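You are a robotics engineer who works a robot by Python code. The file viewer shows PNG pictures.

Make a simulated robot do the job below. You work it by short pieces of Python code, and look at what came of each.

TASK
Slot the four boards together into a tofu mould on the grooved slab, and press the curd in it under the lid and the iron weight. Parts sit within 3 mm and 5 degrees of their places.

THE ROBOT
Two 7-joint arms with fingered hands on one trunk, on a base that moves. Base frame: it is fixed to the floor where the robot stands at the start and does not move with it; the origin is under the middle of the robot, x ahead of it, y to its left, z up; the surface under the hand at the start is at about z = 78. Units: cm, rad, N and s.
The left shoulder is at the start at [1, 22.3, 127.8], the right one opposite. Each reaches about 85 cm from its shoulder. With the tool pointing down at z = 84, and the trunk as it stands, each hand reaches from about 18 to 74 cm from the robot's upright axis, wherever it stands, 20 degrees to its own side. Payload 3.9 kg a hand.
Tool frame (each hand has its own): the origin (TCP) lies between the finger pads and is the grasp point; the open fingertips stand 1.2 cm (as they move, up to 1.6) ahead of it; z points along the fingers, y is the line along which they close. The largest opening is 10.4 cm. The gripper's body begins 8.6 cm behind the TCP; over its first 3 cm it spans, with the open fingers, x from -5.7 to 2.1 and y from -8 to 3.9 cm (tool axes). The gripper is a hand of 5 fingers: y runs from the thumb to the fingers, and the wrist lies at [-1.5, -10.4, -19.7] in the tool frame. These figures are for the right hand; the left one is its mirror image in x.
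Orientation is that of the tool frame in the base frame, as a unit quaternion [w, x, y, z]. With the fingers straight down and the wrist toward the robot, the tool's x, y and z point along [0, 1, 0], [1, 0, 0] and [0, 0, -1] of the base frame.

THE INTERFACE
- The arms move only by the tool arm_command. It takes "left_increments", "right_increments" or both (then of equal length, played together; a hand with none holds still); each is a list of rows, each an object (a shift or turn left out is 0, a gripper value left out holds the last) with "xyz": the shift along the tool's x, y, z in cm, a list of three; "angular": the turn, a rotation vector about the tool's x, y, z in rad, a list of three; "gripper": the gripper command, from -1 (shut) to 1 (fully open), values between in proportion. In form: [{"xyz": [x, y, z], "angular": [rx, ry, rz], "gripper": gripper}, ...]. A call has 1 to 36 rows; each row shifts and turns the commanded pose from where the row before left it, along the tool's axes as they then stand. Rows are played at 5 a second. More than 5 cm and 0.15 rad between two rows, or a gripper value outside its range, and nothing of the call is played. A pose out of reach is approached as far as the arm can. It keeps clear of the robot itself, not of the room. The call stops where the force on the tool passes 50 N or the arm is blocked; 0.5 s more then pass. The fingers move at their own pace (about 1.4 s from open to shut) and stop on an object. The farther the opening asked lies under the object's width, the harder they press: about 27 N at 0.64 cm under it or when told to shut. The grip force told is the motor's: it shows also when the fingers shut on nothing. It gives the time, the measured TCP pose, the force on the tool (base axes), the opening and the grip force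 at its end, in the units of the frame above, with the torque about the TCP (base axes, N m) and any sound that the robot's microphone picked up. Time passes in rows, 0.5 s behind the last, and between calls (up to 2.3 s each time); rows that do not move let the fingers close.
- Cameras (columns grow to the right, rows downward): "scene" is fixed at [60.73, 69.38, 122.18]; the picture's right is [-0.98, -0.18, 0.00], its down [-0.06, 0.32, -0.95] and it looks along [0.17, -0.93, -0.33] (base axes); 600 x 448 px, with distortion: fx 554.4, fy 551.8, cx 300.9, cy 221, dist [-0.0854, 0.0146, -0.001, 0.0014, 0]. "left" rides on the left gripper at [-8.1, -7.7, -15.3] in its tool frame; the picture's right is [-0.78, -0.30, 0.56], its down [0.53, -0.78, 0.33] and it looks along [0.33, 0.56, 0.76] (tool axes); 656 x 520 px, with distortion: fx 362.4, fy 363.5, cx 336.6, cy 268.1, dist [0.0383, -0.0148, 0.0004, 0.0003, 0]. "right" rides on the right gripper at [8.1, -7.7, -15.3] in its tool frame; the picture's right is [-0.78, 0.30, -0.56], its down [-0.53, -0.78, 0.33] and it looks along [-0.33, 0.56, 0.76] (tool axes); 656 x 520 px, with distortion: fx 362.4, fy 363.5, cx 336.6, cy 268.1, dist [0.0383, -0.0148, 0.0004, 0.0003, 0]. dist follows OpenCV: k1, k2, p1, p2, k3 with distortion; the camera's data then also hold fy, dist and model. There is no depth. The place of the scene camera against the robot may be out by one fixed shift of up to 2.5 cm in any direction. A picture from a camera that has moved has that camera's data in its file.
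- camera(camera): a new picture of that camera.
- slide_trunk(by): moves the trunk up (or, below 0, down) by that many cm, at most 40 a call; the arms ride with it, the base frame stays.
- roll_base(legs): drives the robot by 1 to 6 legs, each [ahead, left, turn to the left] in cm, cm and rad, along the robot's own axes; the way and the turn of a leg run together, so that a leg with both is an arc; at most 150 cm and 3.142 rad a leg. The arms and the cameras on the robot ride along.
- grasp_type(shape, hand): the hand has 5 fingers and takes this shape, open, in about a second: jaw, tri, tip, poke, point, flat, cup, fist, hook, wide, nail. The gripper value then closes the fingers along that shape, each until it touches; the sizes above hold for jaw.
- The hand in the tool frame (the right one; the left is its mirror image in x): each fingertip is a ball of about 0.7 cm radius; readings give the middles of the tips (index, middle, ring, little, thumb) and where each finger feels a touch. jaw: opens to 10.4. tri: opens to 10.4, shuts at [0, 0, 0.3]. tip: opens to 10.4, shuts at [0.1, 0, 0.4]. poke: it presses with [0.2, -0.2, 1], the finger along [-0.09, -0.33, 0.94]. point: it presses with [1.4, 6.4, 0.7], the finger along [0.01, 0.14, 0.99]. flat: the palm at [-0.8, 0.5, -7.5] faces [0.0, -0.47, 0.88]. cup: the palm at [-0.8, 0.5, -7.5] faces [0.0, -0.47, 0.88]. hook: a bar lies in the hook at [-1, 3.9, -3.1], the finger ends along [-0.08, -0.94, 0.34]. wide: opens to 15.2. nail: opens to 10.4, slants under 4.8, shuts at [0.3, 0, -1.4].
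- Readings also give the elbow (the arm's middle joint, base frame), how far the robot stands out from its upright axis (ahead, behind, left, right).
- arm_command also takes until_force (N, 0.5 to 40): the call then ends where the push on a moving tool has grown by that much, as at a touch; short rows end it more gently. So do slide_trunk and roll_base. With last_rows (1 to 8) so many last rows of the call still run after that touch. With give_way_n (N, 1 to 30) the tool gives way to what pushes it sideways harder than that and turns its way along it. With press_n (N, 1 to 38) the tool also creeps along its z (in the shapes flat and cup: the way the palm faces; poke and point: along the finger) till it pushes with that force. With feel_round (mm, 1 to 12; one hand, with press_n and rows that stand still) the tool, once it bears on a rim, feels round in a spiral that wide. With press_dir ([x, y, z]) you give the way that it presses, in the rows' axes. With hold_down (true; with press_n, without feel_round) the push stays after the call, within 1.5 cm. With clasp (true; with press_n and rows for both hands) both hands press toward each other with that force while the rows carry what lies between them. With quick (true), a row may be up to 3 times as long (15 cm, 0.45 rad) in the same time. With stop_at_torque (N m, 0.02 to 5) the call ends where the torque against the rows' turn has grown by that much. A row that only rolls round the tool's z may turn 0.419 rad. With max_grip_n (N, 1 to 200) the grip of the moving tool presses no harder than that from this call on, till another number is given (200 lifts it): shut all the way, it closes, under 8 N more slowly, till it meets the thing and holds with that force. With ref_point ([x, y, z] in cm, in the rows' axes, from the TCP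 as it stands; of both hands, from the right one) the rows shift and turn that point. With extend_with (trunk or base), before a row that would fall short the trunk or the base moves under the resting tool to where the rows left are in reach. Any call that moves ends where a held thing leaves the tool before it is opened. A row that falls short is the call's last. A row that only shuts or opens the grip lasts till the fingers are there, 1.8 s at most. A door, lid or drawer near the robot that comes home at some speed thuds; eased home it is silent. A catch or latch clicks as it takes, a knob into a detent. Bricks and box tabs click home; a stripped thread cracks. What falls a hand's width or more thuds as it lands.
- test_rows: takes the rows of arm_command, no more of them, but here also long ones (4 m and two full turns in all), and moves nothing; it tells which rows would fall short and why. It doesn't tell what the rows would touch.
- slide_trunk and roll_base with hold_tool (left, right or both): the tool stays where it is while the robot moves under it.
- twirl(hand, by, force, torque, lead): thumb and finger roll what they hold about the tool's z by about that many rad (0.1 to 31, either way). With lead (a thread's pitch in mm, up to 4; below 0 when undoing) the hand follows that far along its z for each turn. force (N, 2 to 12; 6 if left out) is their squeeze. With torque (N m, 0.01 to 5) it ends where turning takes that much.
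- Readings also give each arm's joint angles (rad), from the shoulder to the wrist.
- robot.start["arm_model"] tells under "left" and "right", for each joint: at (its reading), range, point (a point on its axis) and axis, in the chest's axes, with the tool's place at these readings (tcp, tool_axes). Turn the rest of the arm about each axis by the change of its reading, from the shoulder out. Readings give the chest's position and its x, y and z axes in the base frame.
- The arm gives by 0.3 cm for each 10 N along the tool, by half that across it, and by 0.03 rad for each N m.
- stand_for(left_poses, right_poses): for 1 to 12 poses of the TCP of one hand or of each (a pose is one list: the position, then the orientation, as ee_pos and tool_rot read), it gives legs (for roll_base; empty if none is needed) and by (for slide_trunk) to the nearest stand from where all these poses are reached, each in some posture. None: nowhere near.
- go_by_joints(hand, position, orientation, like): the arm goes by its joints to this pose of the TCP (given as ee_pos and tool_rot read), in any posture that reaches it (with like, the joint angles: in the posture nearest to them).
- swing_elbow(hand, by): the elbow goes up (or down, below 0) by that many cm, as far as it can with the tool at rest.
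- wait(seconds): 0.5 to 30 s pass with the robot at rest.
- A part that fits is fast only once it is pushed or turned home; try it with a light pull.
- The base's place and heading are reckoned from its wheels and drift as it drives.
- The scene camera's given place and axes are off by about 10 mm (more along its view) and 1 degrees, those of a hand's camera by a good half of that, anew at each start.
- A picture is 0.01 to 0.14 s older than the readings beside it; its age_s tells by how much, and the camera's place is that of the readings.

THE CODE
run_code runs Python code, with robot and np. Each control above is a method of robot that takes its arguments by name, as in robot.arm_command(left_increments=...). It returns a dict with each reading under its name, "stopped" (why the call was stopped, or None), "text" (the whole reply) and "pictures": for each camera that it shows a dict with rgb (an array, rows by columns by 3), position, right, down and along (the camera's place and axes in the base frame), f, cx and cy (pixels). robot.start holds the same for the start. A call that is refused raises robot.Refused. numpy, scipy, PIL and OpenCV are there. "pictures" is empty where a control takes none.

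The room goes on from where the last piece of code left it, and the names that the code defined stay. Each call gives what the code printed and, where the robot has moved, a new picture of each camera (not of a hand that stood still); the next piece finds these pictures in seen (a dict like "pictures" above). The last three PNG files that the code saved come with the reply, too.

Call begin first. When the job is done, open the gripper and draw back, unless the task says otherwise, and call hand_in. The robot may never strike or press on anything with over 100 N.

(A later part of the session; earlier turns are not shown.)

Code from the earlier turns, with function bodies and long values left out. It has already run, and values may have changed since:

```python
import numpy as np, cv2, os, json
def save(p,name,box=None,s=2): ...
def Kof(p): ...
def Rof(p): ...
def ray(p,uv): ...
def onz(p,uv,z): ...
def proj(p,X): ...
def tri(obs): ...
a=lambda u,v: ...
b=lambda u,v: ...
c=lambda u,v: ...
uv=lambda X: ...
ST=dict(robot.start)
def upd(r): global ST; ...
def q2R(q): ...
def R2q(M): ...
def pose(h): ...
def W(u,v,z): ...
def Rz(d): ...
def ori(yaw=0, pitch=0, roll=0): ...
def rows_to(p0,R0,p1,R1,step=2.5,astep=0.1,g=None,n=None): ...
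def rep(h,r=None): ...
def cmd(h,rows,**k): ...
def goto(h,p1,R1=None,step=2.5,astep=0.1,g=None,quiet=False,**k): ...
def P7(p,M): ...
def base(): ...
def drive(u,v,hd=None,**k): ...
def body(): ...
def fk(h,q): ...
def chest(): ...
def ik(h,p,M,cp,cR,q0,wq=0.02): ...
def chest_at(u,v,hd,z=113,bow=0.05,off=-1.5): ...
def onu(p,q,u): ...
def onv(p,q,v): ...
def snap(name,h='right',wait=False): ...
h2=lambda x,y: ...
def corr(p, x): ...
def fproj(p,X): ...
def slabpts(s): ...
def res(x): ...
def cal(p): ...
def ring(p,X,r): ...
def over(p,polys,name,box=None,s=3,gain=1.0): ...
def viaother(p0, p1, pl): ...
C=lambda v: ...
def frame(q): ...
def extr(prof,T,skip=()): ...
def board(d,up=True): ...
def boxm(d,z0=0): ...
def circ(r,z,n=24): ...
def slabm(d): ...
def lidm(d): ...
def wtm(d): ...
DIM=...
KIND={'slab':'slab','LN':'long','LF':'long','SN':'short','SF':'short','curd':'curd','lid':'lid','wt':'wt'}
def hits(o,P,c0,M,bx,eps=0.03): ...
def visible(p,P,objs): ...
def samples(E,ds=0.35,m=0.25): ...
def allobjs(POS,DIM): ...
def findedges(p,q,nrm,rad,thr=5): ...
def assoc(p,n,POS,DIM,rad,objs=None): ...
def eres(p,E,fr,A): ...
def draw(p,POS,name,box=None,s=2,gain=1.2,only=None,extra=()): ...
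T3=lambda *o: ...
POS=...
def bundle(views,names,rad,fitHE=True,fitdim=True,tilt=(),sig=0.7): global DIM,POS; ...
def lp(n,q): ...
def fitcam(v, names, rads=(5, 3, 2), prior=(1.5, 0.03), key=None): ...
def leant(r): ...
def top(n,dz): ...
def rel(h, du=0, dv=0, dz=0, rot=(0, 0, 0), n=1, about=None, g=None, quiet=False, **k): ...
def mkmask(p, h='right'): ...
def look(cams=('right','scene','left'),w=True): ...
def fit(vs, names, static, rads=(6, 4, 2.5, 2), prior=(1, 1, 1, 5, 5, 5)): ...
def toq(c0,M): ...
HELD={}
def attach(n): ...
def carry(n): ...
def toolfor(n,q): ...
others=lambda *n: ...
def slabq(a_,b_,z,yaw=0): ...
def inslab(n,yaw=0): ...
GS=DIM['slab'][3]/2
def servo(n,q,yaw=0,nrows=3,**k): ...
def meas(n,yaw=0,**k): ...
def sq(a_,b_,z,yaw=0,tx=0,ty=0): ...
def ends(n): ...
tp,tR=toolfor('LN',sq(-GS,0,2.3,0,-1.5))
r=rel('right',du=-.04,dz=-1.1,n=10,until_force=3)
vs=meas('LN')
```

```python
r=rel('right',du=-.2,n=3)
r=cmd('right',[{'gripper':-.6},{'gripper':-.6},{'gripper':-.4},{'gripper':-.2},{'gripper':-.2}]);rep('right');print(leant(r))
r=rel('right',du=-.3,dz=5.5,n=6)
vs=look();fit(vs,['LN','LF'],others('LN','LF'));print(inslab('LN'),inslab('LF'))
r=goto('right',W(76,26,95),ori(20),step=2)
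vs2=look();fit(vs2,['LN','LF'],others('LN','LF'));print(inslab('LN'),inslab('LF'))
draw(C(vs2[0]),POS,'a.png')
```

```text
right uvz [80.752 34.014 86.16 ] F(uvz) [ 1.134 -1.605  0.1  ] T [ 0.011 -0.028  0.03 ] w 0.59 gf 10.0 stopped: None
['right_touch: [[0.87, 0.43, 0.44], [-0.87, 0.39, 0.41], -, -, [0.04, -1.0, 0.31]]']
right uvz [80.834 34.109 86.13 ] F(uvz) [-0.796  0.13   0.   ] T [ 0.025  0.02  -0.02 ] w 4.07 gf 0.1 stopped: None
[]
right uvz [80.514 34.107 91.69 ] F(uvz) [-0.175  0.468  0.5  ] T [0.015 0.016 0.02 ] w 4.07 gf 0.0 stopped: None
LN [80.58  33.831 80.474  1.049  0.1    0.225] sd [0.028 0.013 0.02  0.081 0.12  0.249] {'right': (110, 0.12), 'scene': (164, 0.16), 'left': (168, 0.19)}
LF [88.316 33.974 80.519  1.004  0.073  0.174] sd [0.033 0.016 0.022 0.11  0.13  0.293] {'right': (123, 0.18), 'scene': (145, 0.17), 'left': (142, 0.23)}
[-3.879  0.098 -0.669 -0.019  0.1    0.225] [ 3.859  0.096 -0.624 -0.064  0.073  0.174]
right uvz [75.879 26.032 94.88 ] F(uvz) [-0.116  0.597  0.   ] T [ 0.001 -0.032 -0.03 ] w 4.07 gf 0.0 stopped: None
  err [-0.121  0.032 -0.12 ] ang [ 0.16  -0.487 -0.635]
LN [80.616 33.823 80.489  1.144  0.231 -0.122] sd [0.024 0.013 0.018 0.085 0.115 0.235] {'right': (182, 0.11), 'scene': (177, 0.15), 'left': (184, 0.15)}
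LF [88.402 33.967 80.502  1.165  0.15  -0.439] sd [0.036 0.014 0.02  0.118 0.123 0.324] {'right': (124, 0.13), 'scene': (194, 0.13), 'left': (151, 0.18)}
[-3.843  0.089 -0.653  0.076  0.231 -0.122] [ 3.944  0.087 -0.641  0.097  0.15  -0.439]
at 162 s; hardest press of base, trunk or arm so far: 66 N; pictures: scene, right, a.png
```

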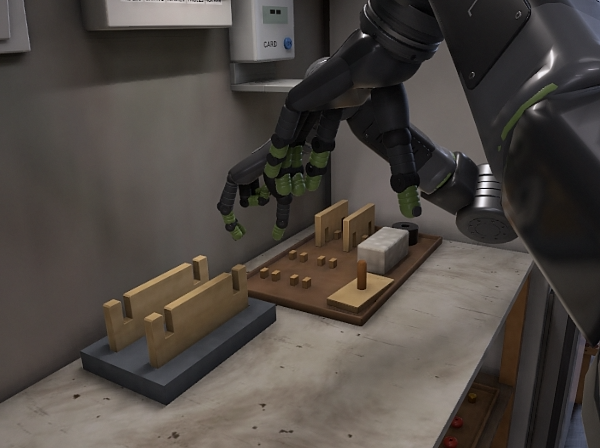

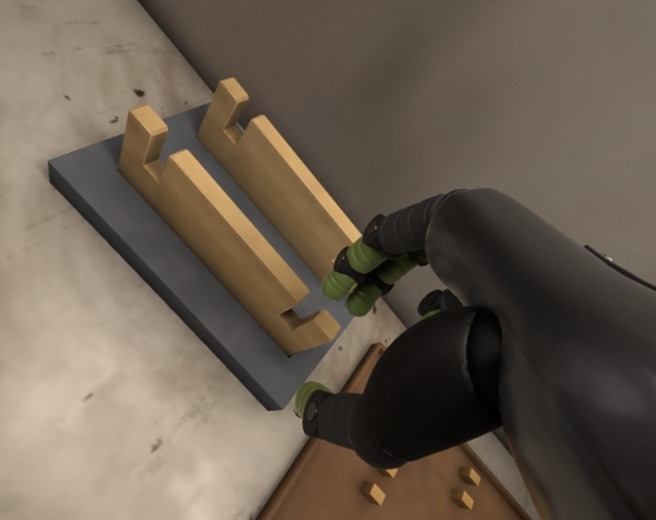

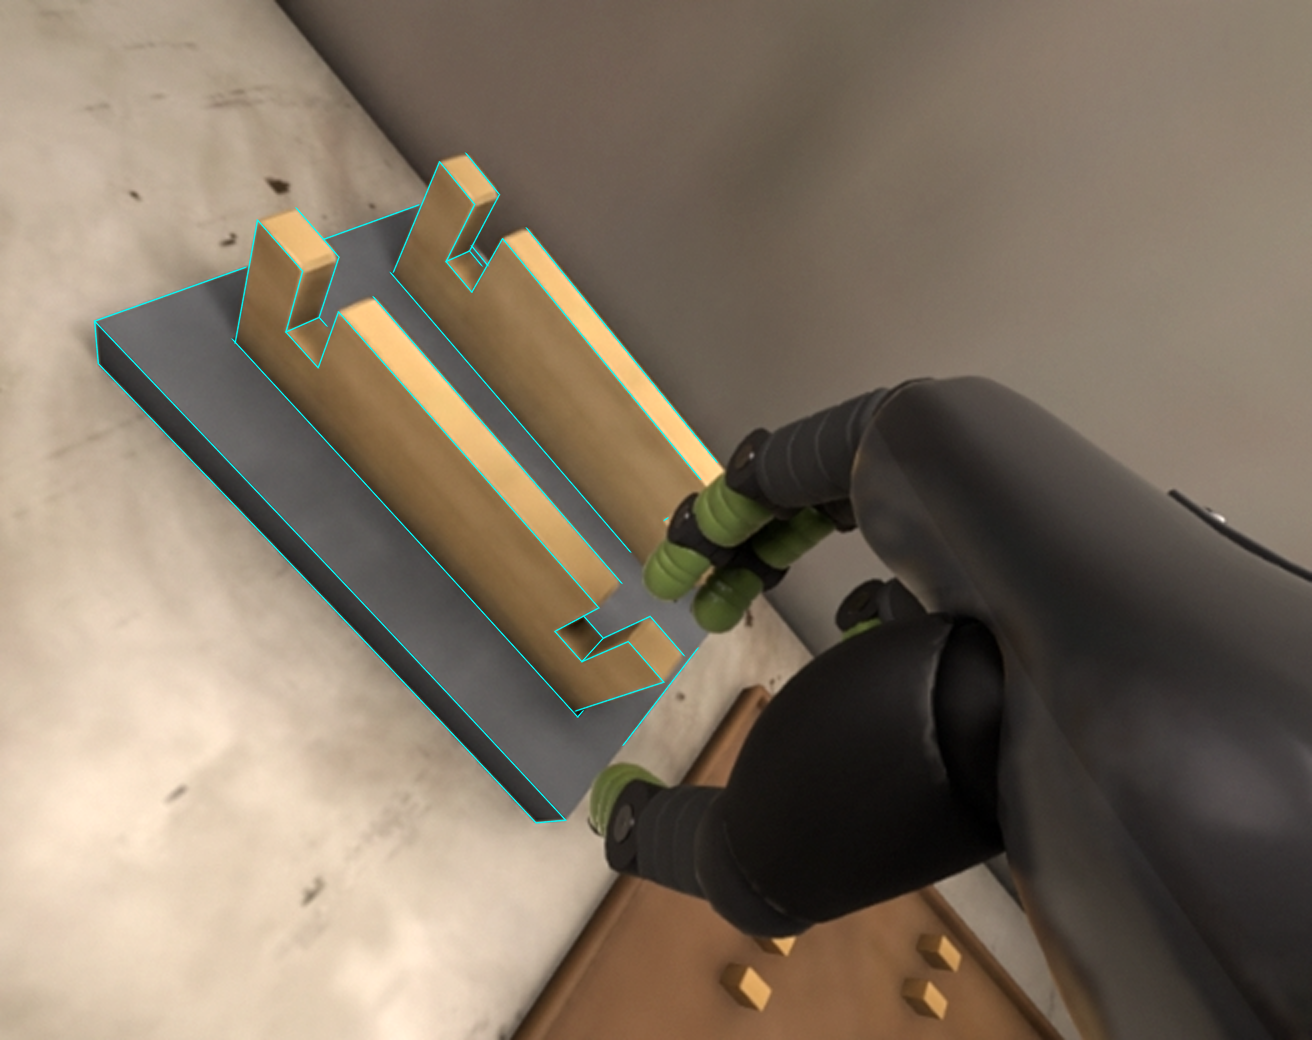

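```python
y=POS['SN'][3]
r=goto('right',W(77,5,91),ori(y),step=2);body()
r=goto('right',top('SN',3)+W(.35,0,0),ori(y),step=1.2);body();print(leant(r))
if not r['stopped']:
    r=goto('right',top('SN',-1.4)+W(.35,0,0),ori(y),step=0.6,until_force=5);body();print(leant(r))
    vs=look(('right','scene'));fit(vs,['SN'],others('SN'),rads=(4,2));attach('SN');draw(C(vs[0]),POS,'a.png')
```

```text
right uvz [77.022  5.043 91.06 ] F(uvz) [-0.001 -0.854  0.1  ] T [-0.019 -0.007 -0.02 ] w 4.07 gf 0.1 stopped: None
  err [0.022 0.043 0.06 ] ang [0.347 0.105 0.075]
elbows L [ 26.044  68.488 112.02 ] R [41.021 -2.321 95.22 ] chest [  9.708  31.686 117.68 ] [ 0.941  0.335 -0.038] trunk [-29.1, 10.1] out [45.9, 37.3, 28.0, 70.3]
right uvz [ 80.389 -15.072  88.72 ] F(uvz) [ 0.022 -1.486 -0.2  ] T [0.019 0.007 0.   ] w 4.07 gf 0.1 stopped: None
  err [-0.115 -0.005  0.027] ang [-0.253 -0.039  0.075]
elbows L [ 26.044  68.488 112.02 ] R [ 42.615  -5.558 100.28 ] chest [  9.789  31.727 117.58 ] [ 0.941  0.335 -0.038] trunk [-29.1, 10.1] out [45.9, 37.3, 27.9, 87.9]
[]
right uvz [ 80.617 -15.082  84.39 ] F(uvz) [-0.807  0.446  0.3  ] T [0.009 0.004 0.04 ] w 4.07 gf 0.1 stopped: None
  err [ 0.11  -0.025  0.097] ang [-0.32   0.054  0.075]
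elbows L [ 26.044  68.488 112.02 ] R [42.568 -4.689 98.91 ] chest [  9.785  31.737 117.58 ] [ 0.941  0.335 -0.038] trunk [-29.1, 10.1] out [45.9, 37.3, 27.9, 88.0]
[]
SN [ 80.182 -15.052  78.77    1.39    0.158   0.321] sd [0.021 0.02  0.04  0.192 0.319 0.191] {'right': (91, 0.19), 'scene': (108, 0.13)}
 in tool [ 0.068 -0.449  5.62 ] [0.477 0.374 0.108]
code20:51: RuntimeWarning: invalid value encountered in cast
  qi=np.clip(np.round(q).astype(int),0,[w_-1,h_-1]);vis&=p['mask'][qi[:,1],qi[:,0]]==0
at 172 s; hardest press of base, trunk or arm so far: 66 N; pictures: scene, right, a.png
```

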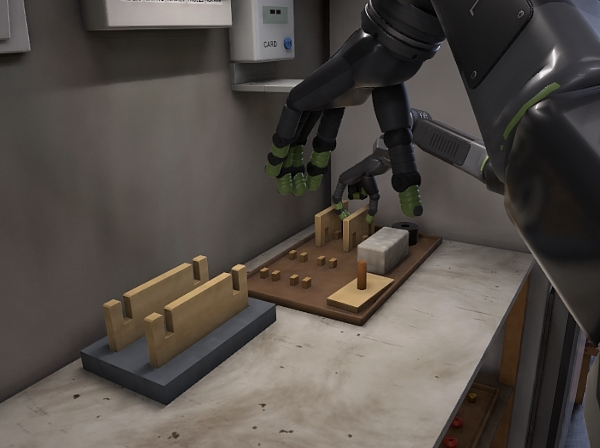

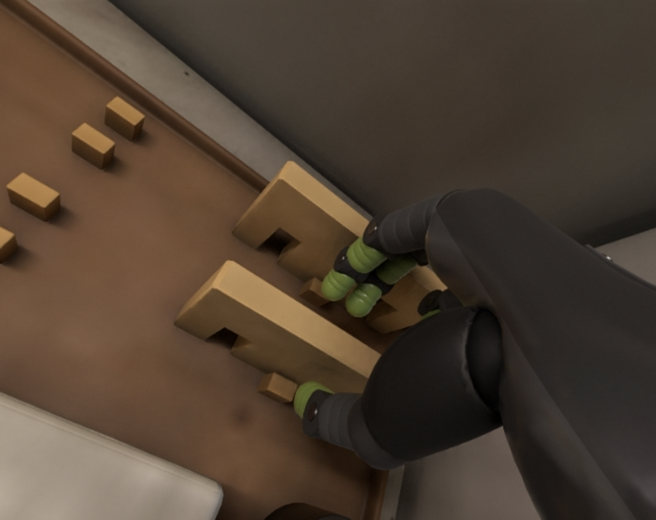

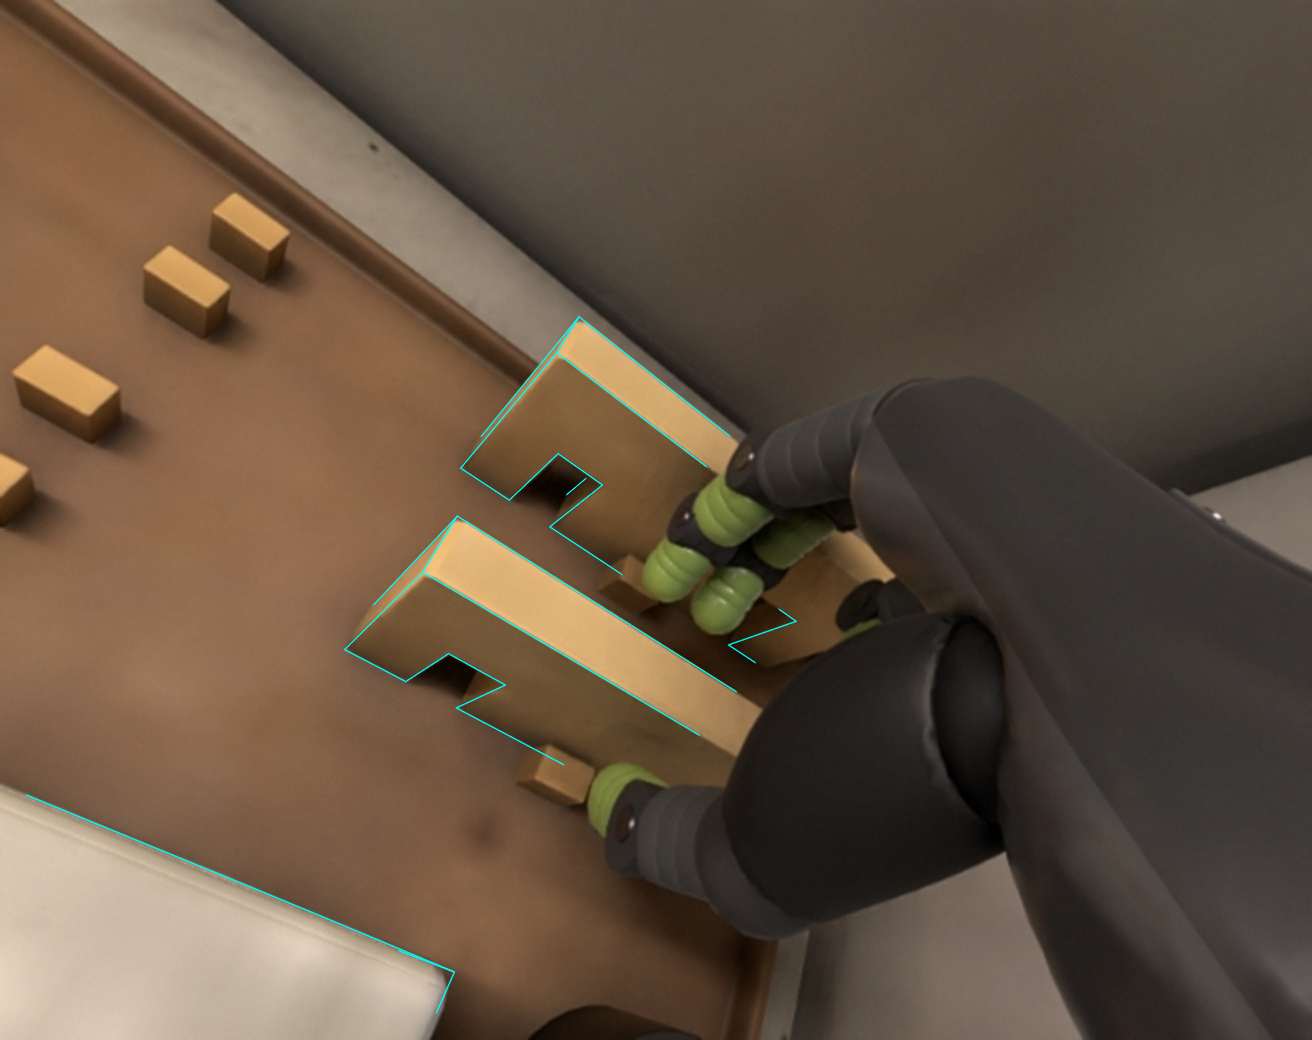

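```python
import warnings;warnings.filterwarnings('ignore')
r=rel('right',dz=-.15,du=-.05,n=1)
r=cmd('right',[{'gripper':-1}]*2,max_grip_n=10);rep('right');print(ST['right_fingertips'],leant(r))
vs=look(('right','scene'));fit(vs,['SN'],others('SN'));attach('SN')
r=rel('right',dz=1.5,n=4);r=rel('right',dz=3.2,n=5)
vs=meas('SN')
r=goto('right',W(79,8,89.5),None,step=1.2);body()
vs=meas('SN')
```

```text
right uvz [ 80.616 -14.965  84.22 ] F(uvz) [ 0.831 -0.223 -0.1  ] T [ 0.    0.   -0.03] w 4.07 gf 0.1 stopped: None
right uvz [ 80.616 -14.965  84.22 ] F(uvz) [-0.726 -0.058  0.5  ] T [-0.04  -0.036 -0.01 ] w 1.11 gf 9.8 stopped: None
[[0.89, 1.01, 0.38], [-0.71, 1.11, 0.43], [-2.47, -0.79, -5.65], [-3.58, -0.82, -6.37], [-0.06, -1.57, 0.35]] ['right_touch: [[0.73, 0.53, 0.45], [-0.78, 0.58, 0.3], -, -, [0.04, -0.88, 0.3]]']
SN [ 80.201 -15.008  78.782   1.016   0.382   2.612] sd [0.024 0.02  0.045 0.215 0.24  0.219] {'right': (86, 0.22), 'scene': (88, 0.19)}
 in tool [-0.003 -0.421  5.447] [ 0.708  2.666 -0.259]
right uvz [ 80.49  -15.141  85.67 ] F(uvz) [-0.351  0.082  0.   ] T [-0.014 -0.048 -0.01 ] w 0.89 gf 10.4 stopped: None
['right_touch: [[0.91, 0.43, 0.37], [-0.93, 0.46, 0.44], -, -, [0.05, -0.88, 0.27]]']
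right uvz [ 80.642 -15.148  88.89 ] F(uvz) [ 0.105 -0.281 -0.5  ] T [-0.022  0.002  0.   ] w 0.89 gf 10.1 stopped: None
['right_touch: [[0.85, 0.49, 0.37], [-0.93, 0.52, 0.4], -, -, [0.01, -0.87, 0.34]]']
SN [ 80.232 -14.847  83.502   0.296   2.54    2.52 ] sd [0.017 0.019 0.04  0.188 0.239 0.214] {'right': (91, 0.22), 'scene': (95, 0.13)}
 in tool [ 0.278 -0.383  5.371] [ 2.361  2.219 -0.824]
 in slab [ -5.134 -48.565   2.363  -0.772   2.54    2.52 ] F [ 0.079  0.36  -0.26 ] w 0.89
right uvz [78.909  8.076 89.56 ] F(uvz) [ 0.515 -0.235 -0.1  ] T [ 0.022 -0.002  0.   ] w 0.98 gf 10.2 stopped: None
  err [-0.091  0.076  0.06 ] ang [-0.094 -0.066  0.   ]
elbows L [ 26.072  68.242 112.22 ] R [42.509 -0.847 95.68 ] chest [  9.824  31.719 117.61 ] [ 0.941  0.335 -0.039] trunk [-29.1, 10.1] out [45.9, 37.3, 28.0, 69.2]
SN [78.417  8.119 84.14   0.634  1.89   3.091] sd [0.015 0.016 0.027 0.163 0.176 0.161] {'right': (75, 0.25), 'scene': (89, 0.19), 'left': (91, 0.18)}
 in tool [ 0.066 -0.465  5.432] [ 1.705  2.802 -0.489]
 in slab [ -6.52  -25.569   3.     -0.435   1.89    3.091] F [-0.163 -0.136 -0.53 ] w 0.98
at 183 s; hardest press of base, trunk or arm so far: 66 N; pictures: scene, right
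```

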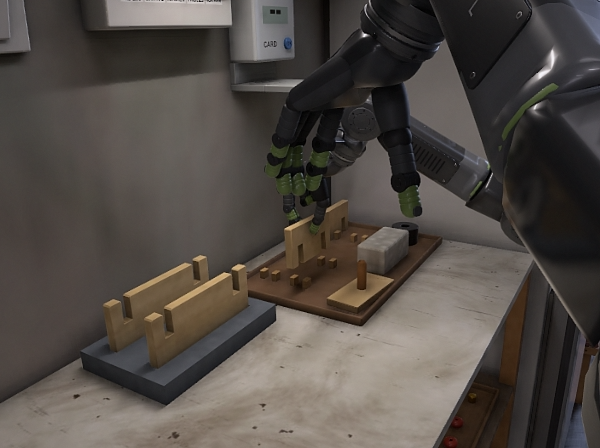

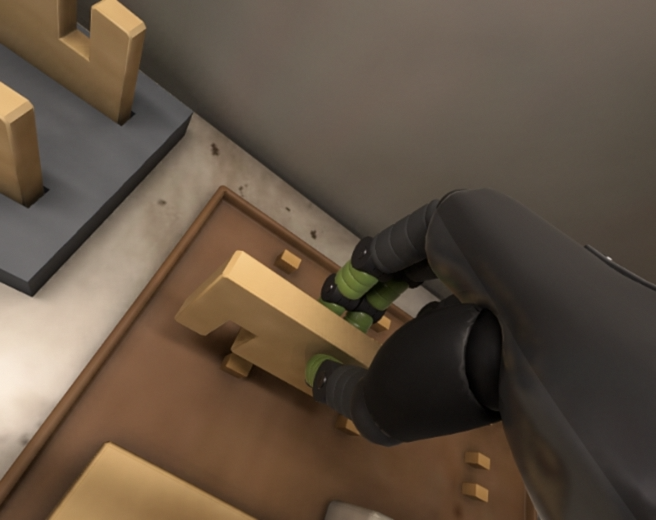

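```python
r=goto('right',W(77,12,95.3),None,step=1.2);body()
r=goto('right',W(79,33,95.3),ori(25),step=1.4,astep=.06);body()
r=goto('right',W(82,39,95.3),ori(91),step=1.2,astep=.07);body();print(ST['right_joint angles'],leant(r))
SC=DIM['long'][3];V0=0.09
if not r['stopped']:
    tp,tR=toolfor('SN',sq(0,SC+V0,8.0,90));r=goto('right',tp,tR,step=.8);body()
    vs=meas('SN',90);draw(C(vs[0]),POS,'a.png');draw(C(vs[1]),POS,'b.png',(60,180,330,420),4)
```

```text
right uvz [76.921 12.051 95.22 ] F(uvz) [-0.071 -0.667  0.6  ] T [ 0.002  0.022 -0.06 ] w 1.01 gf 9.7 stopped: None
  err [-0.079  0.051 -0.08 ] ang [-0.094 -0.066  0.   ]
elbows L [ 26.072  68.242 112.22 ] R [45.34  -0.653 96.98 ] chest [  9.817  31.738 117.61 ] [ 0.941  0.335 -0.039] trunk [-29.1, 10.1] out [45.9, 37.3, 28.0, 64.9]
right uvz [79.009 33.106 95.12 ] F(uvz) [0.398 0.362 0.2  ] T [-0.015 -0.016 -0.01 ] w 0.98 gf 10.4 stopped: None
  err [ 0.009  0.106 -0.18 ] ang [-0.084  0.078 -0.042]
elbows L [ 26.072  68.242 112.22 ] R [52.175  9.45  98.28 ] chest [  9.928  31.726 117.52 ] [ 0.941  0.335 -0.04 ] trunk [-29.1, 10.1] out [56.8, 37.3, 28.0, 52.1]
right uvz [82.01  38.872 95.35 ] F(uvz) [-0.013 -1.393 -0.4  ] T [ 0.007 -0.019  0.01 ] w 0.95 gf 10.3 stopped: None
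  err [ 0.01  -0.128  0.05 ] ang [ 0.113 -0.019 -0.197]
elbows L [ 26.072  68.242 112.22 ] R [ 57.437  16.649 104.99 ] chest [  9.921  31.916 117.62 ] [ 0.941  0.335 -0.041] trunk [-29.1, 10.1] out [64.3, 37.2, 28.0, 55.9]
[1.037, 0.681, -0.222, 0.983, 1.166, -1.632, -0.979] ['right_touch: [[0.92, 0.43, 0.4], [-0.86, 0.51, 0.36], -, -, [0.06, -0.85, 0.32]]']
right uvz [84.288 41.261 94.58 ] F(uvz) [ 0.164 -0.152 -1.   ] T [0.018 0.039 0.04 ] w 0.95 gf 10.0 stopped: None
  err [ 0.067 -0.019 -0.011] ang [ 0.044 -0.03  -0.057]
elbows L [ 26.072  68.242 112.22 ] R [ 57.748  18.73  106.7  ] chest [  9.921  31.916 117.62 ] [ 0.941  0.335 -0.041] trunk [-29.1, 10.1] out [67.0, 37.2, 28.0, 56.2]
SN [84.383 41.208 89.212 89.935 -2.482 -0.744] sd [0.013 0.012 0.02  0.106 0.139 0.131] {'right': (87, 0.26), 'scene': (118, 0.15), 'left': (110, 0.23)}
 in tool [-0.001 -0.455  5.305] [-0.799  2.159 -1.512]
 in slab [ 0.062  7.402  8.069 -1.133 -2.482 -0.744] F [-0.026 -0.074 -0.88 ] w 0.95
at 195 s; hardest press of base, trunk or arm so far: 66 N; pictures: scene, right, a.png, b.png
```

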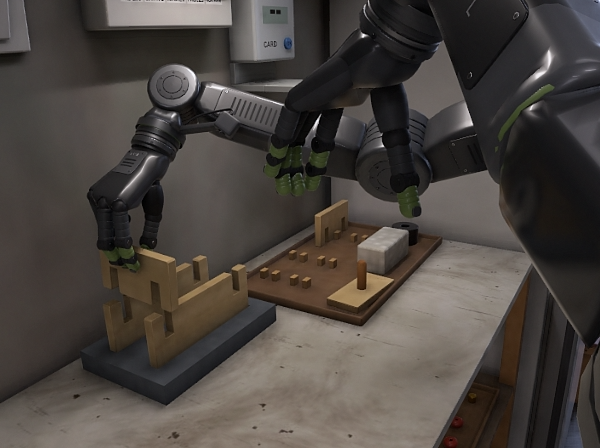

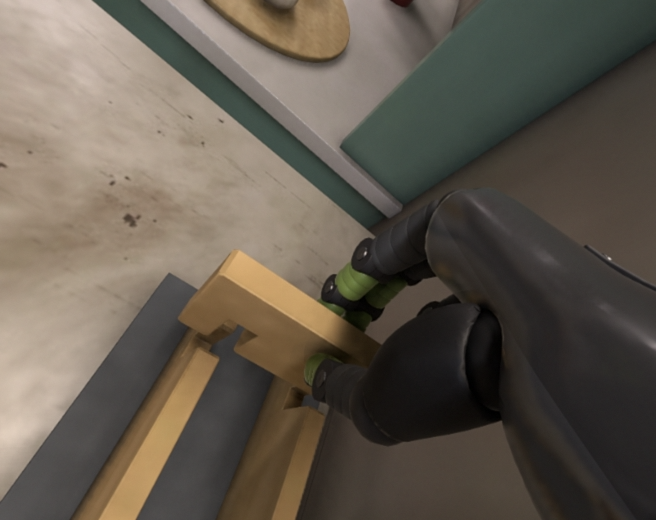

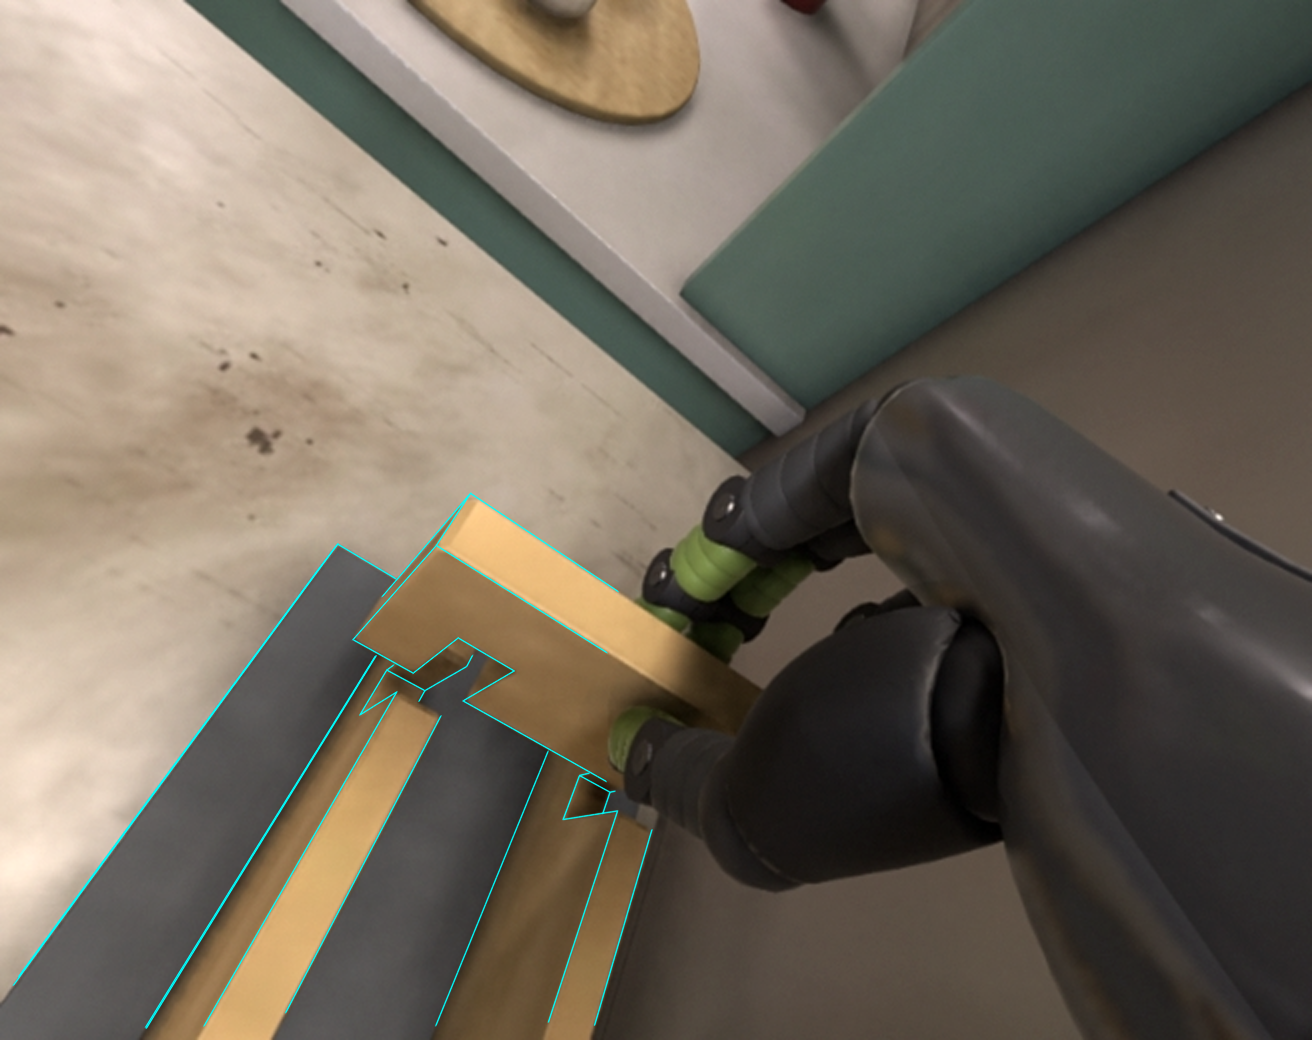

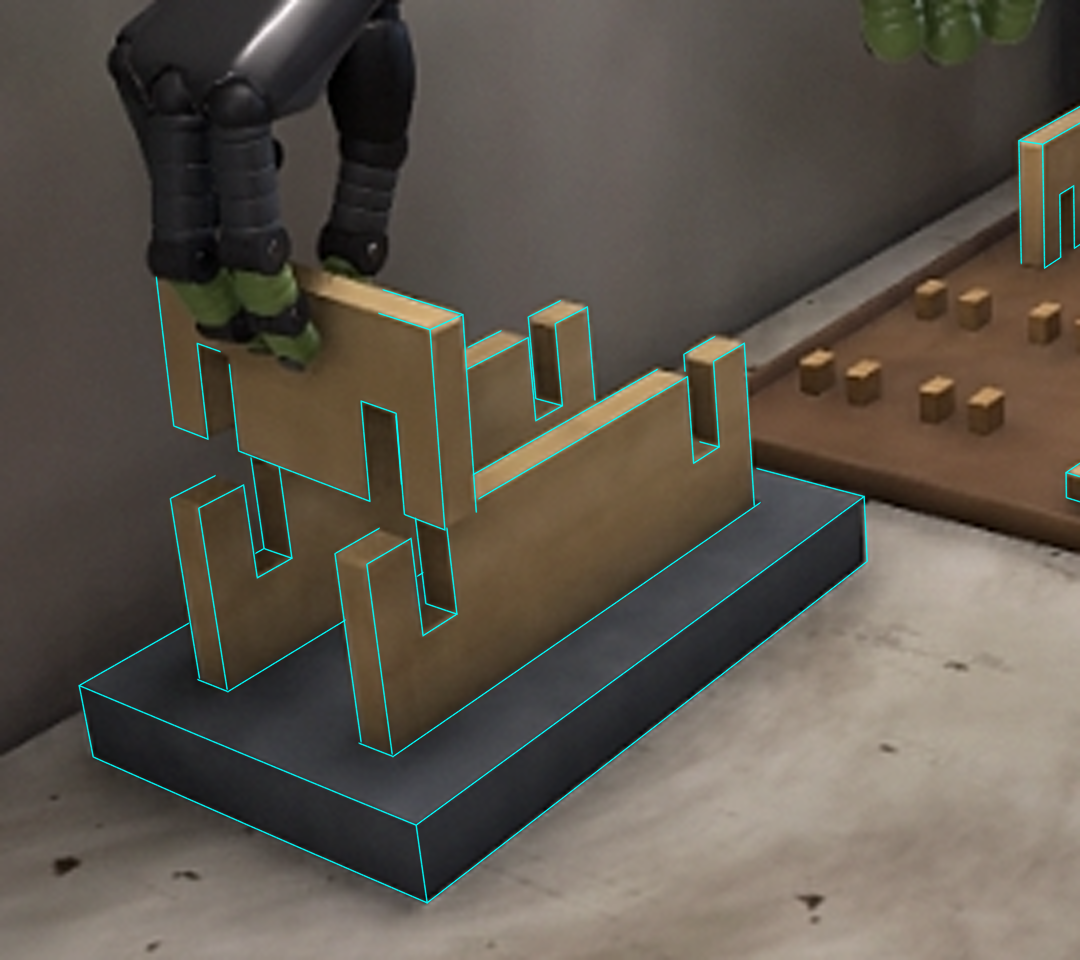

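```python
vs=servo('SN',sq(0.0,SC+V0,7.3,90),90)
vs=servo('SN',sq(0.0,SC+V0,6.4,90),90,until_force=3)
e=inslab('SN',90)
if abs(e[0])<.15 and abs(e[1]-SC-V0)<.15:
    vs=servo('SN',sq(0.0,SC+V0,4.0,90),90,until_force=3)
draw(C(vs[1]),POS,'b.png',(60,180,330,420),4)
```

```text
right uvz [84.377 41.252 93.82 ] F(uvz) [ 0.586  1.287 -0.3  ] T [ 0.    0.   -0.01] w 0.95 gf 9.6 stopped: None
SN [84.349 41.026 88.472 91.195 -0.118  0.259] sd [0.013 0.013 0.019 0.109 0.144 0.135] {'right': (89, 0.24), 'scene': (117, 0.17), 'left': (111, 0.34)}
 in tool [-0.001 -0.437  5.327] [-0.799  2.236 -1.472]
 in slab [ 0.025  7.222  7.329  0.127 -0.118  0.259] F [ 0.028  0.096 -0.76 ] tips [[0.89, 1.01, 0.38], [-0.82, 0.92, 0.29]] [0.02, -1.42, 0.3]
right uvz [84.421 41.247 93.01 ] F(uvz) [ 0.187  0.07  -0.2  ] T [-0.008 -0.035  0.   ] w 0.95 gf 9.7 stopped: None
SN [84.354 41.049 87.564 91.098 -0.011  0.111] sd [0.013 0.013 0.02  0.106 0.148 0.137] {'right': (85, 0.24), 'scene': (116, 0.16), 'left': (111, 0.3)}
 in tool [ 0.008 -0.402  5.426] [-0.696  2.086 -1.57 ]
 in slab [ 0.03   7.245  6.421  0.03  -0.011  0.111] F [ 0.051 -0.023 -0.64 ] tips [[0.89, 1.01, 0.38], [-0.82, 0.92, 0.29]] [0.02, -1.42, 0.3]
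right uvz [84.195 41.28  90.48 ] F(uvz) [ 0.456 -0.363 -0.9  ] T [-0.046  0.036  0.04 ] w 0.95 gf 9.8 stopped: None
SN [84.205 41.108 85.153 91.215  0.39  -0.195] sd [0.014 0.015 0.023 0.108 0.159 0.14 ] {'right': (81, 0.24), 'scene': (100, 0.18), 'left': (117, 0.28)}
 in tool [-0.098 -0.384  5.315] [-0.712  2.17  -1.459]
 in slab [-0.118  7.306  4.01   0.146  0.39  -0.195] F [ 0.399  0.075 -0.74 ] tips [[0.89, 1.01, 0.38], [-0.82, 0.92, 0.29]] [0.02, -1.42, 0.3]
at 200 s; hardest press of base, trunk or arm so far: 66 N; pictures: scene, right, b.png
```

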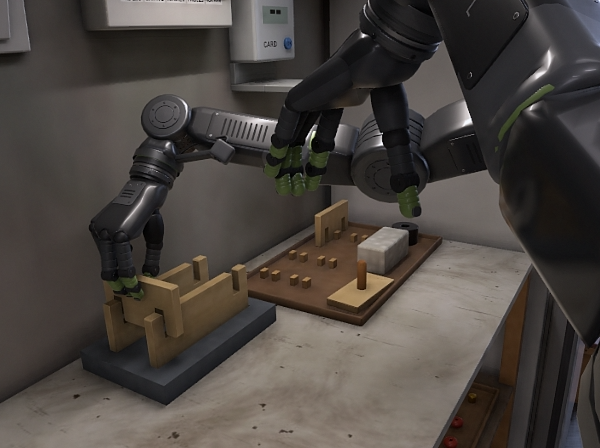

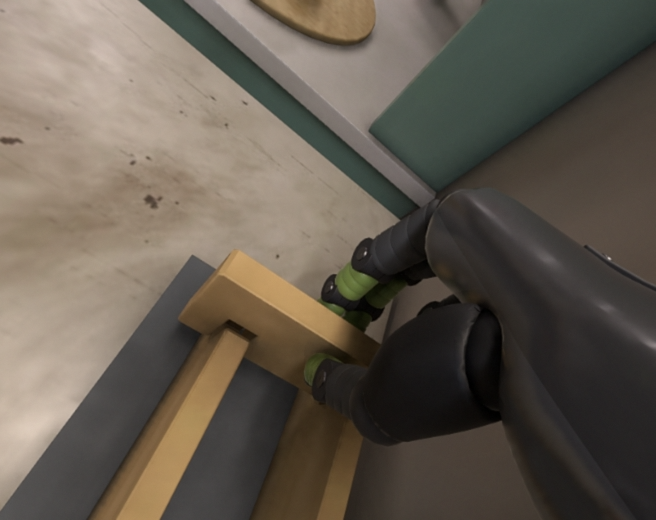

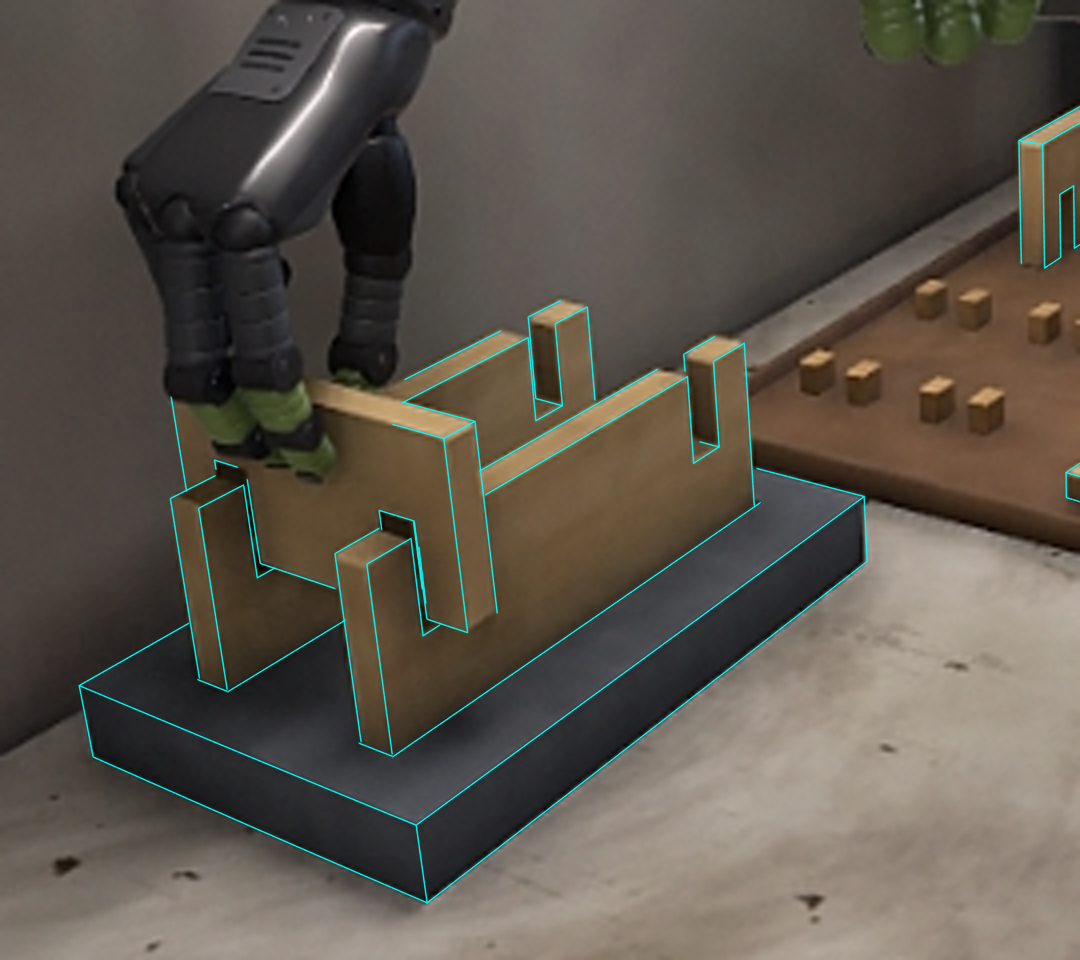

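```python
vs=servo('SN',sq(0.0,SC+V0,3.75,90),90,until_force=3)
vs=servo('SN',sq(0.0,SC+V0,2.4,90),90,until_force=3)
if inslab('SN',90)[2]<2.8:
    r=rel('right',dz=-2.8,n=14,until_force=4);vs=meas('SN',90)
draw(C(vs[1]),POS,'b.png',(60,180,330,420),4)
```

```text
right uvz [84.391 41.3   90.36 ] F(uvz) [ 0.702 -0.165 -0.2  ] T [-0.002 -0.022  0.04 ] w 0.95 gf 9.4 stopped: None
SN [84.43  41.088 84.851 90.439  0.013 -0.112] sd [0.014 0.016 0.024 0.113 0.159 0.141] {'right': (84, 0.27), 'scene': (89, 0.24), 'left': (111, 0.31)}
 in tool [-0.032 -0.493  5.404] [-0.614  2.105 -2.228]
 in slab [ 0.106  7.282  3.708 -0.629  0.013 -0.112] F [-0.083 -0.319 -0.65 ] tips [[0.89, 1.01, 0.38], [-0.8, 0.93, 0.31]] [0.01, -1.54, 0.36]
right uvz [84.273 41.33  88.97 ] F(uvz) [ 0.479 -0.995 -0.3  ] T [-0.012 -0.026 -0.01 ] w 0.91 gf 9.8 stopped: None
SN [84.324 41.135 83.573 91.076 -0.404 -0.134] sd [0.014 0.017 0.024 0.121 0.164 0.154] {'right': (71, 0.28), 'scene': (90, 0.27), 'left': (104, 0.36)}
 in tool [-0.094 -0.408  5.395] [-1.019  2.095 -2.15 ]
 in slab [ 0.001  7.331  2.43   0.008 -0.404 -0.134] F [-0.068 -0.218 -0.13 ] tips [[0.89, 1.01, 0.38], [-0.8, 0.93, 0.31]] [0.01, -1.54, 0.36]
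right uvz [84.139 41.344 86.53 ] F(uvz) [ 1.943 -0.341  1.1  ] T [ 0.004 -0.009 -0.02 ] w 1.16 gf 9.8 stopped: stopped in row 14 (right hand): the force on the tool changed by as much as was asked; the commanded pose now lies on the row's line, as far along as the tool got
['right_touch: [[0.8, 0.48, 0.24], [-0.86, 0.31, 0.34], -, -, [-0.04, -0.9, 0.29]]']
SN [84.293 41.118 81.278 91.223 -0.114  0.036] sd [0.014 0.018 0.025 0.142 0.196 0.177] {'right': (64, 0.26), 'scene': (81, 0.19), 'left': (87, 0.27)}
 in tool [-0.178 -0.421  5.239] [-0.591  2.167 -2.01 ]
 in slab [-0.031  7.314  0.135  0.155 -0.114  0.036] F [0.459 0.342 0.67 ] w 1.16
at 207 s; hardest press of base, trunk or arm so far: 66 N; pictures: scene, right, b.png
```

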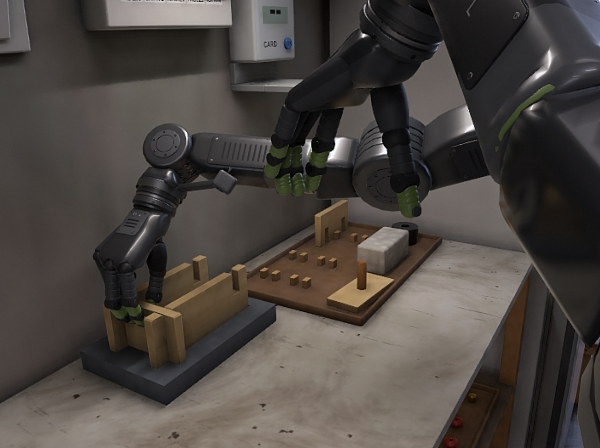

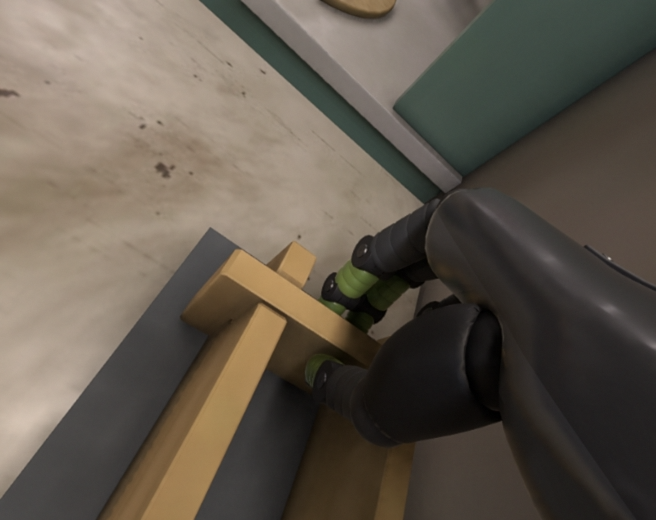

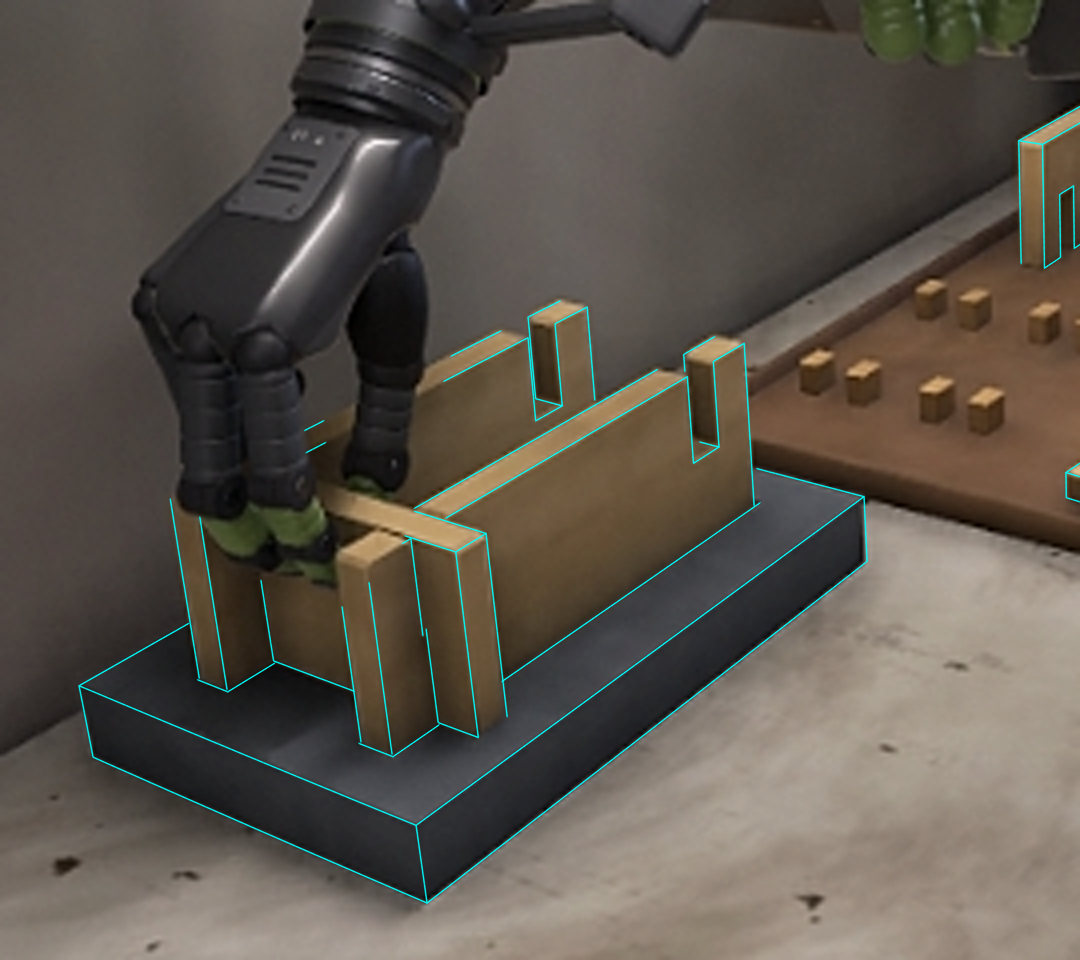

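```python
r=cmd('right',[{'gripper':-.6},{'gripper':-.6},{'gripper':-.4},{'gripper':-.2},{'gripper':-.2}]);rep('right');print(leant(r))
r=rel('right',du=.1,dz=6,n=8)
vs=look();fit(vs,['SN'],others('SN'));print(inslab('SN',90))
y=POS['SF'][3]
r=goto('right',W(79,32,93),ori(20),step=1.5,astep=.1);body()
r=goto('right',W(79,8,90),ori(y),step=2);body()
r=goto('right',W(83,-14,89),ori(y),step=1.5);body();print(leant(r))
```

```text
right uvz [84.13  41.341 86.5  ] F(uvz) [-0.936  0.504 -0.3  ] T [ 0.013 -0.006  0.01 ] w 4.17 gf 0.1 stopped: None
[]
right uvz [84.462 41.252 92.46 ] F(uvz) [ 0.13   0.796 -0.1  ] T [-0.004  0.009 -0.04 ] w 4.18 gf 0.0 stopped: None
SN [84.313 41.126 81.268 91.194  0.045 -0.238] sd [0.015 0.02  0.017 0.1   0.176 0.185] {'right': (90, 0.38), 'scene': (132, 0.18), 'left': (148, 0.23)}
[-0.011  7.321  0.125  0.126  0.045 -0.238]
right uvz [78.876 32.064 93.12 ] F(uvz) [-0.55   0.328  0.   ] T [-0.025 -0.02   0.01 ] w 4.18 gf 0.1 stopped: None
  err [-0.124  0.064  0.12 ] ang [-0.164 -0.486 -0.31 ]
elbows L [ 26.072  68.242 112.22 ] R [51.284  8.776 97.44 ] chest [  9.796  31.794 117.6  ] [ 0.941  0.335 -0.04 ] trunk [-29.0, 10.1] out [57.2, 37.3, 28.0, 52.0]
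right uvz [79.207  7.963 89.91 ] F(uvz) [0.27  0.421 0.1  ] T [ 0.    0.   -0.01] w 4.18 gf 0.1 stopped: None
  err [ 0.207 -0.037 -0.09 ] ang [0.093 0.066 0.298]
elbows L [ 26.006  68.132 112.11 ] R [42.765 -2.246 96.41 ] chest [  9.687  31.743 117.56 ] [ 0.941  0.335 -0.039] trunk [-29.0, 10.1] out [45.9, 37.3, 28.0, 69.5]
right uvz [ 82.875 -13.982  89.14 ] F(uvz) [-0.445  0.047 -0.4  ] T [ 0.02  -0.025  0.02 ] w 4.18 gf 0.1 stopped: None
  err [-0.125  0.018  0.14 ] ang [-0.066  0.093 -0.274]
elbows L [ 25.988  68.125 112.43 ] R [ 44.58   -5.645 102.   ] chest [  9.769  31.581 117.49 ] [ 0.941  0.335 -0.039] trunk [-29.0, 10.1] out [45.9, 37.4, 27.9, 88.6]
[]
at 222 s; hardest press of base, trunk or arm so far: 66 N; pictures: scene, right
```

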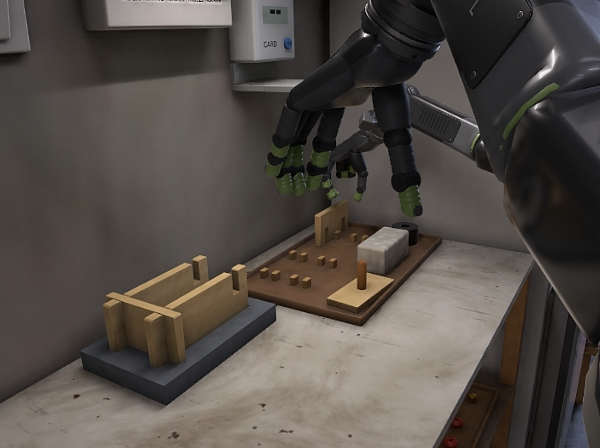

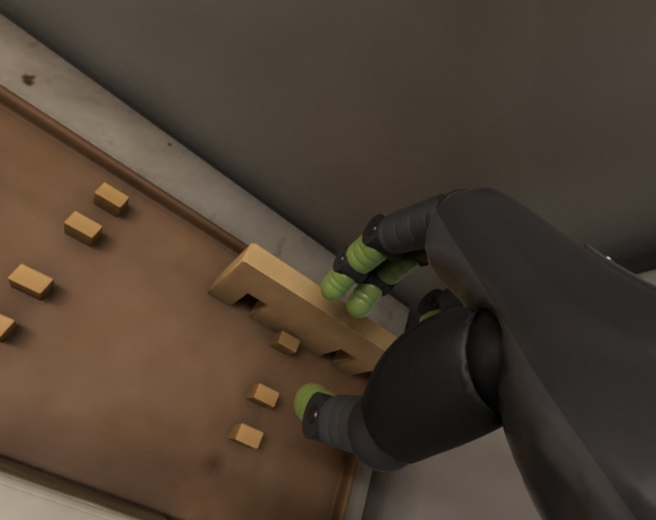

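```python
r=goto('right',top('SF',2.8)+W(.3,0,0),ori(y),step=1.0);body();print(leant(r))
r=goto('right',top('SF',-1.55)+W(.3,0,0),ori(y),step=0.6,until_force=5);print(leant(r))
vs=look(('right','scene'));fit(vs,['SF'],others('SF'),rads=(4,2));attach('SF')
if not r['stopped'] and abs(HELD['SF'][0][1]+.35)<.3:
    r=cmd('right',[{'gripper':-1}]*2,max_grip_n=10);rep('right');print(ST['right_fingertips'],leant(r))
    vs=look(('right','scene'));fit(vs,['SF'],others('SF'));attach('SF')
    r=rel('right',dz=1.5,n=4);r=rel('right',dz=3.2,n=5)
    vs=meas('SF')
```

```text
right uvz [ 86.841 -14.88   88.49 ] F(uvz) [0.024 0.222 0.6  ] T [-0.007  0.019  0.   ] w 4.18 gf 0.1 stopped: None
  err [-0.066  0.026 -0.006] ang [0.027 0.16  0.298]
elbows L [ 25.988  68.125 112.43 ] R [ 48.571  -4.441 105.8  ] chest [  9.793  31.601 117.49 ] [ 0.941  0.335 -0.039] trunk [-29.0, 10.1] out [45.9, 37.3, 27.9, 91.9]
[]
right uvz [ 86.869 -14.87   84.1  ] F(uvz) [-0.164  0.152 -0.6  ] T [-0.042  0.027  0.04 ] w 4.18 gf 0.1 stopped: None
  err [-0.026  0.018 -0.047] ang [ 0.066 -0.093 -0.274]
[]
SF [ 86.672 -15.003  78.747   1.475   0.176   0.396] sd [0.073 0.126 0.058 0.247 0.31  0.271] {'right': (99, 0.12), 'scene': (91, 0.16)}
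 in tool [-0.148 -0.202  5.343] [0.081 0.464 0.512]
right uvz [ 86.865 -14.86   84.08 ] F(uvz) [-0.597 -0.116  0.8  ] T [-0.041 -0.005 -0.02 ] w 1.15 gf 10.1 stopped: None
[[0.92, 1.2, 0.4], [-0.8, 1.18, 0.31], [-2.47, -0.75, -6.02], [-3.58, -0.78, -6.62], [-0.02, -1.38, 0.23]] ['right_touch: [[0.87, 0.65, 0.38], [-0.85, 0.69, 0.27], -, -, [0.06, -0.64, 0.34]]']
SF [ 86.609 -15.009  78.961   0.562   0.225   3.998] sd [0.072 0.125 0.075 0.249 0.309 0.315] {'right': (72, 0.22), 'scene': (88, 0.25)}
 in tool [-0.153 -0.264  5.108] [ 0.145  4.063 -0.404]
right uvz [ 86.92  -14.979  85.56 ] F(uvz) [-0.432  0.586 -1.2  ] T [-0.043 -0.027  0.03 ] w 1.03 gf 10.2 stopped: None
['right_touch: [[0.83, 0.73, 0.38], [-0.86, 0.59, 0.43], -, -, [0.04, -0.88, 0.31]]']
right uvz [ 86.839 -14.763  88.91 ] F(uvz) [-0.551 -0.526 -0.2  ] T [-0.006 -0.013 -0.03 ] w 1.03 gf 10.2 stopped: None
['right_touch: [[0.83, 0.62, 0.36], [-0.74, 0.6, 0.39], -, -, [0.0, -0.78, 0.34]]']
SF [ 86.597 -14.902  83.422   1.254   1.657   4.667] sd [0.071 0.125 0.058 0.21  0.289 0.29 ] {'right': (86, 0.11), 'scene': (93, 0.13)}
 in tool [-0.156 -0.267  5.447] [1.459 4.804 0.282]
 in slab [  1.229 -48.739   2.282   0.186   1.657   4.667] F [-0.183  0.433 -0.26 ] w 1.03
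at 232 s; hardest press of base, trunk or arm so far: 66 N; pictures: scene, right
```

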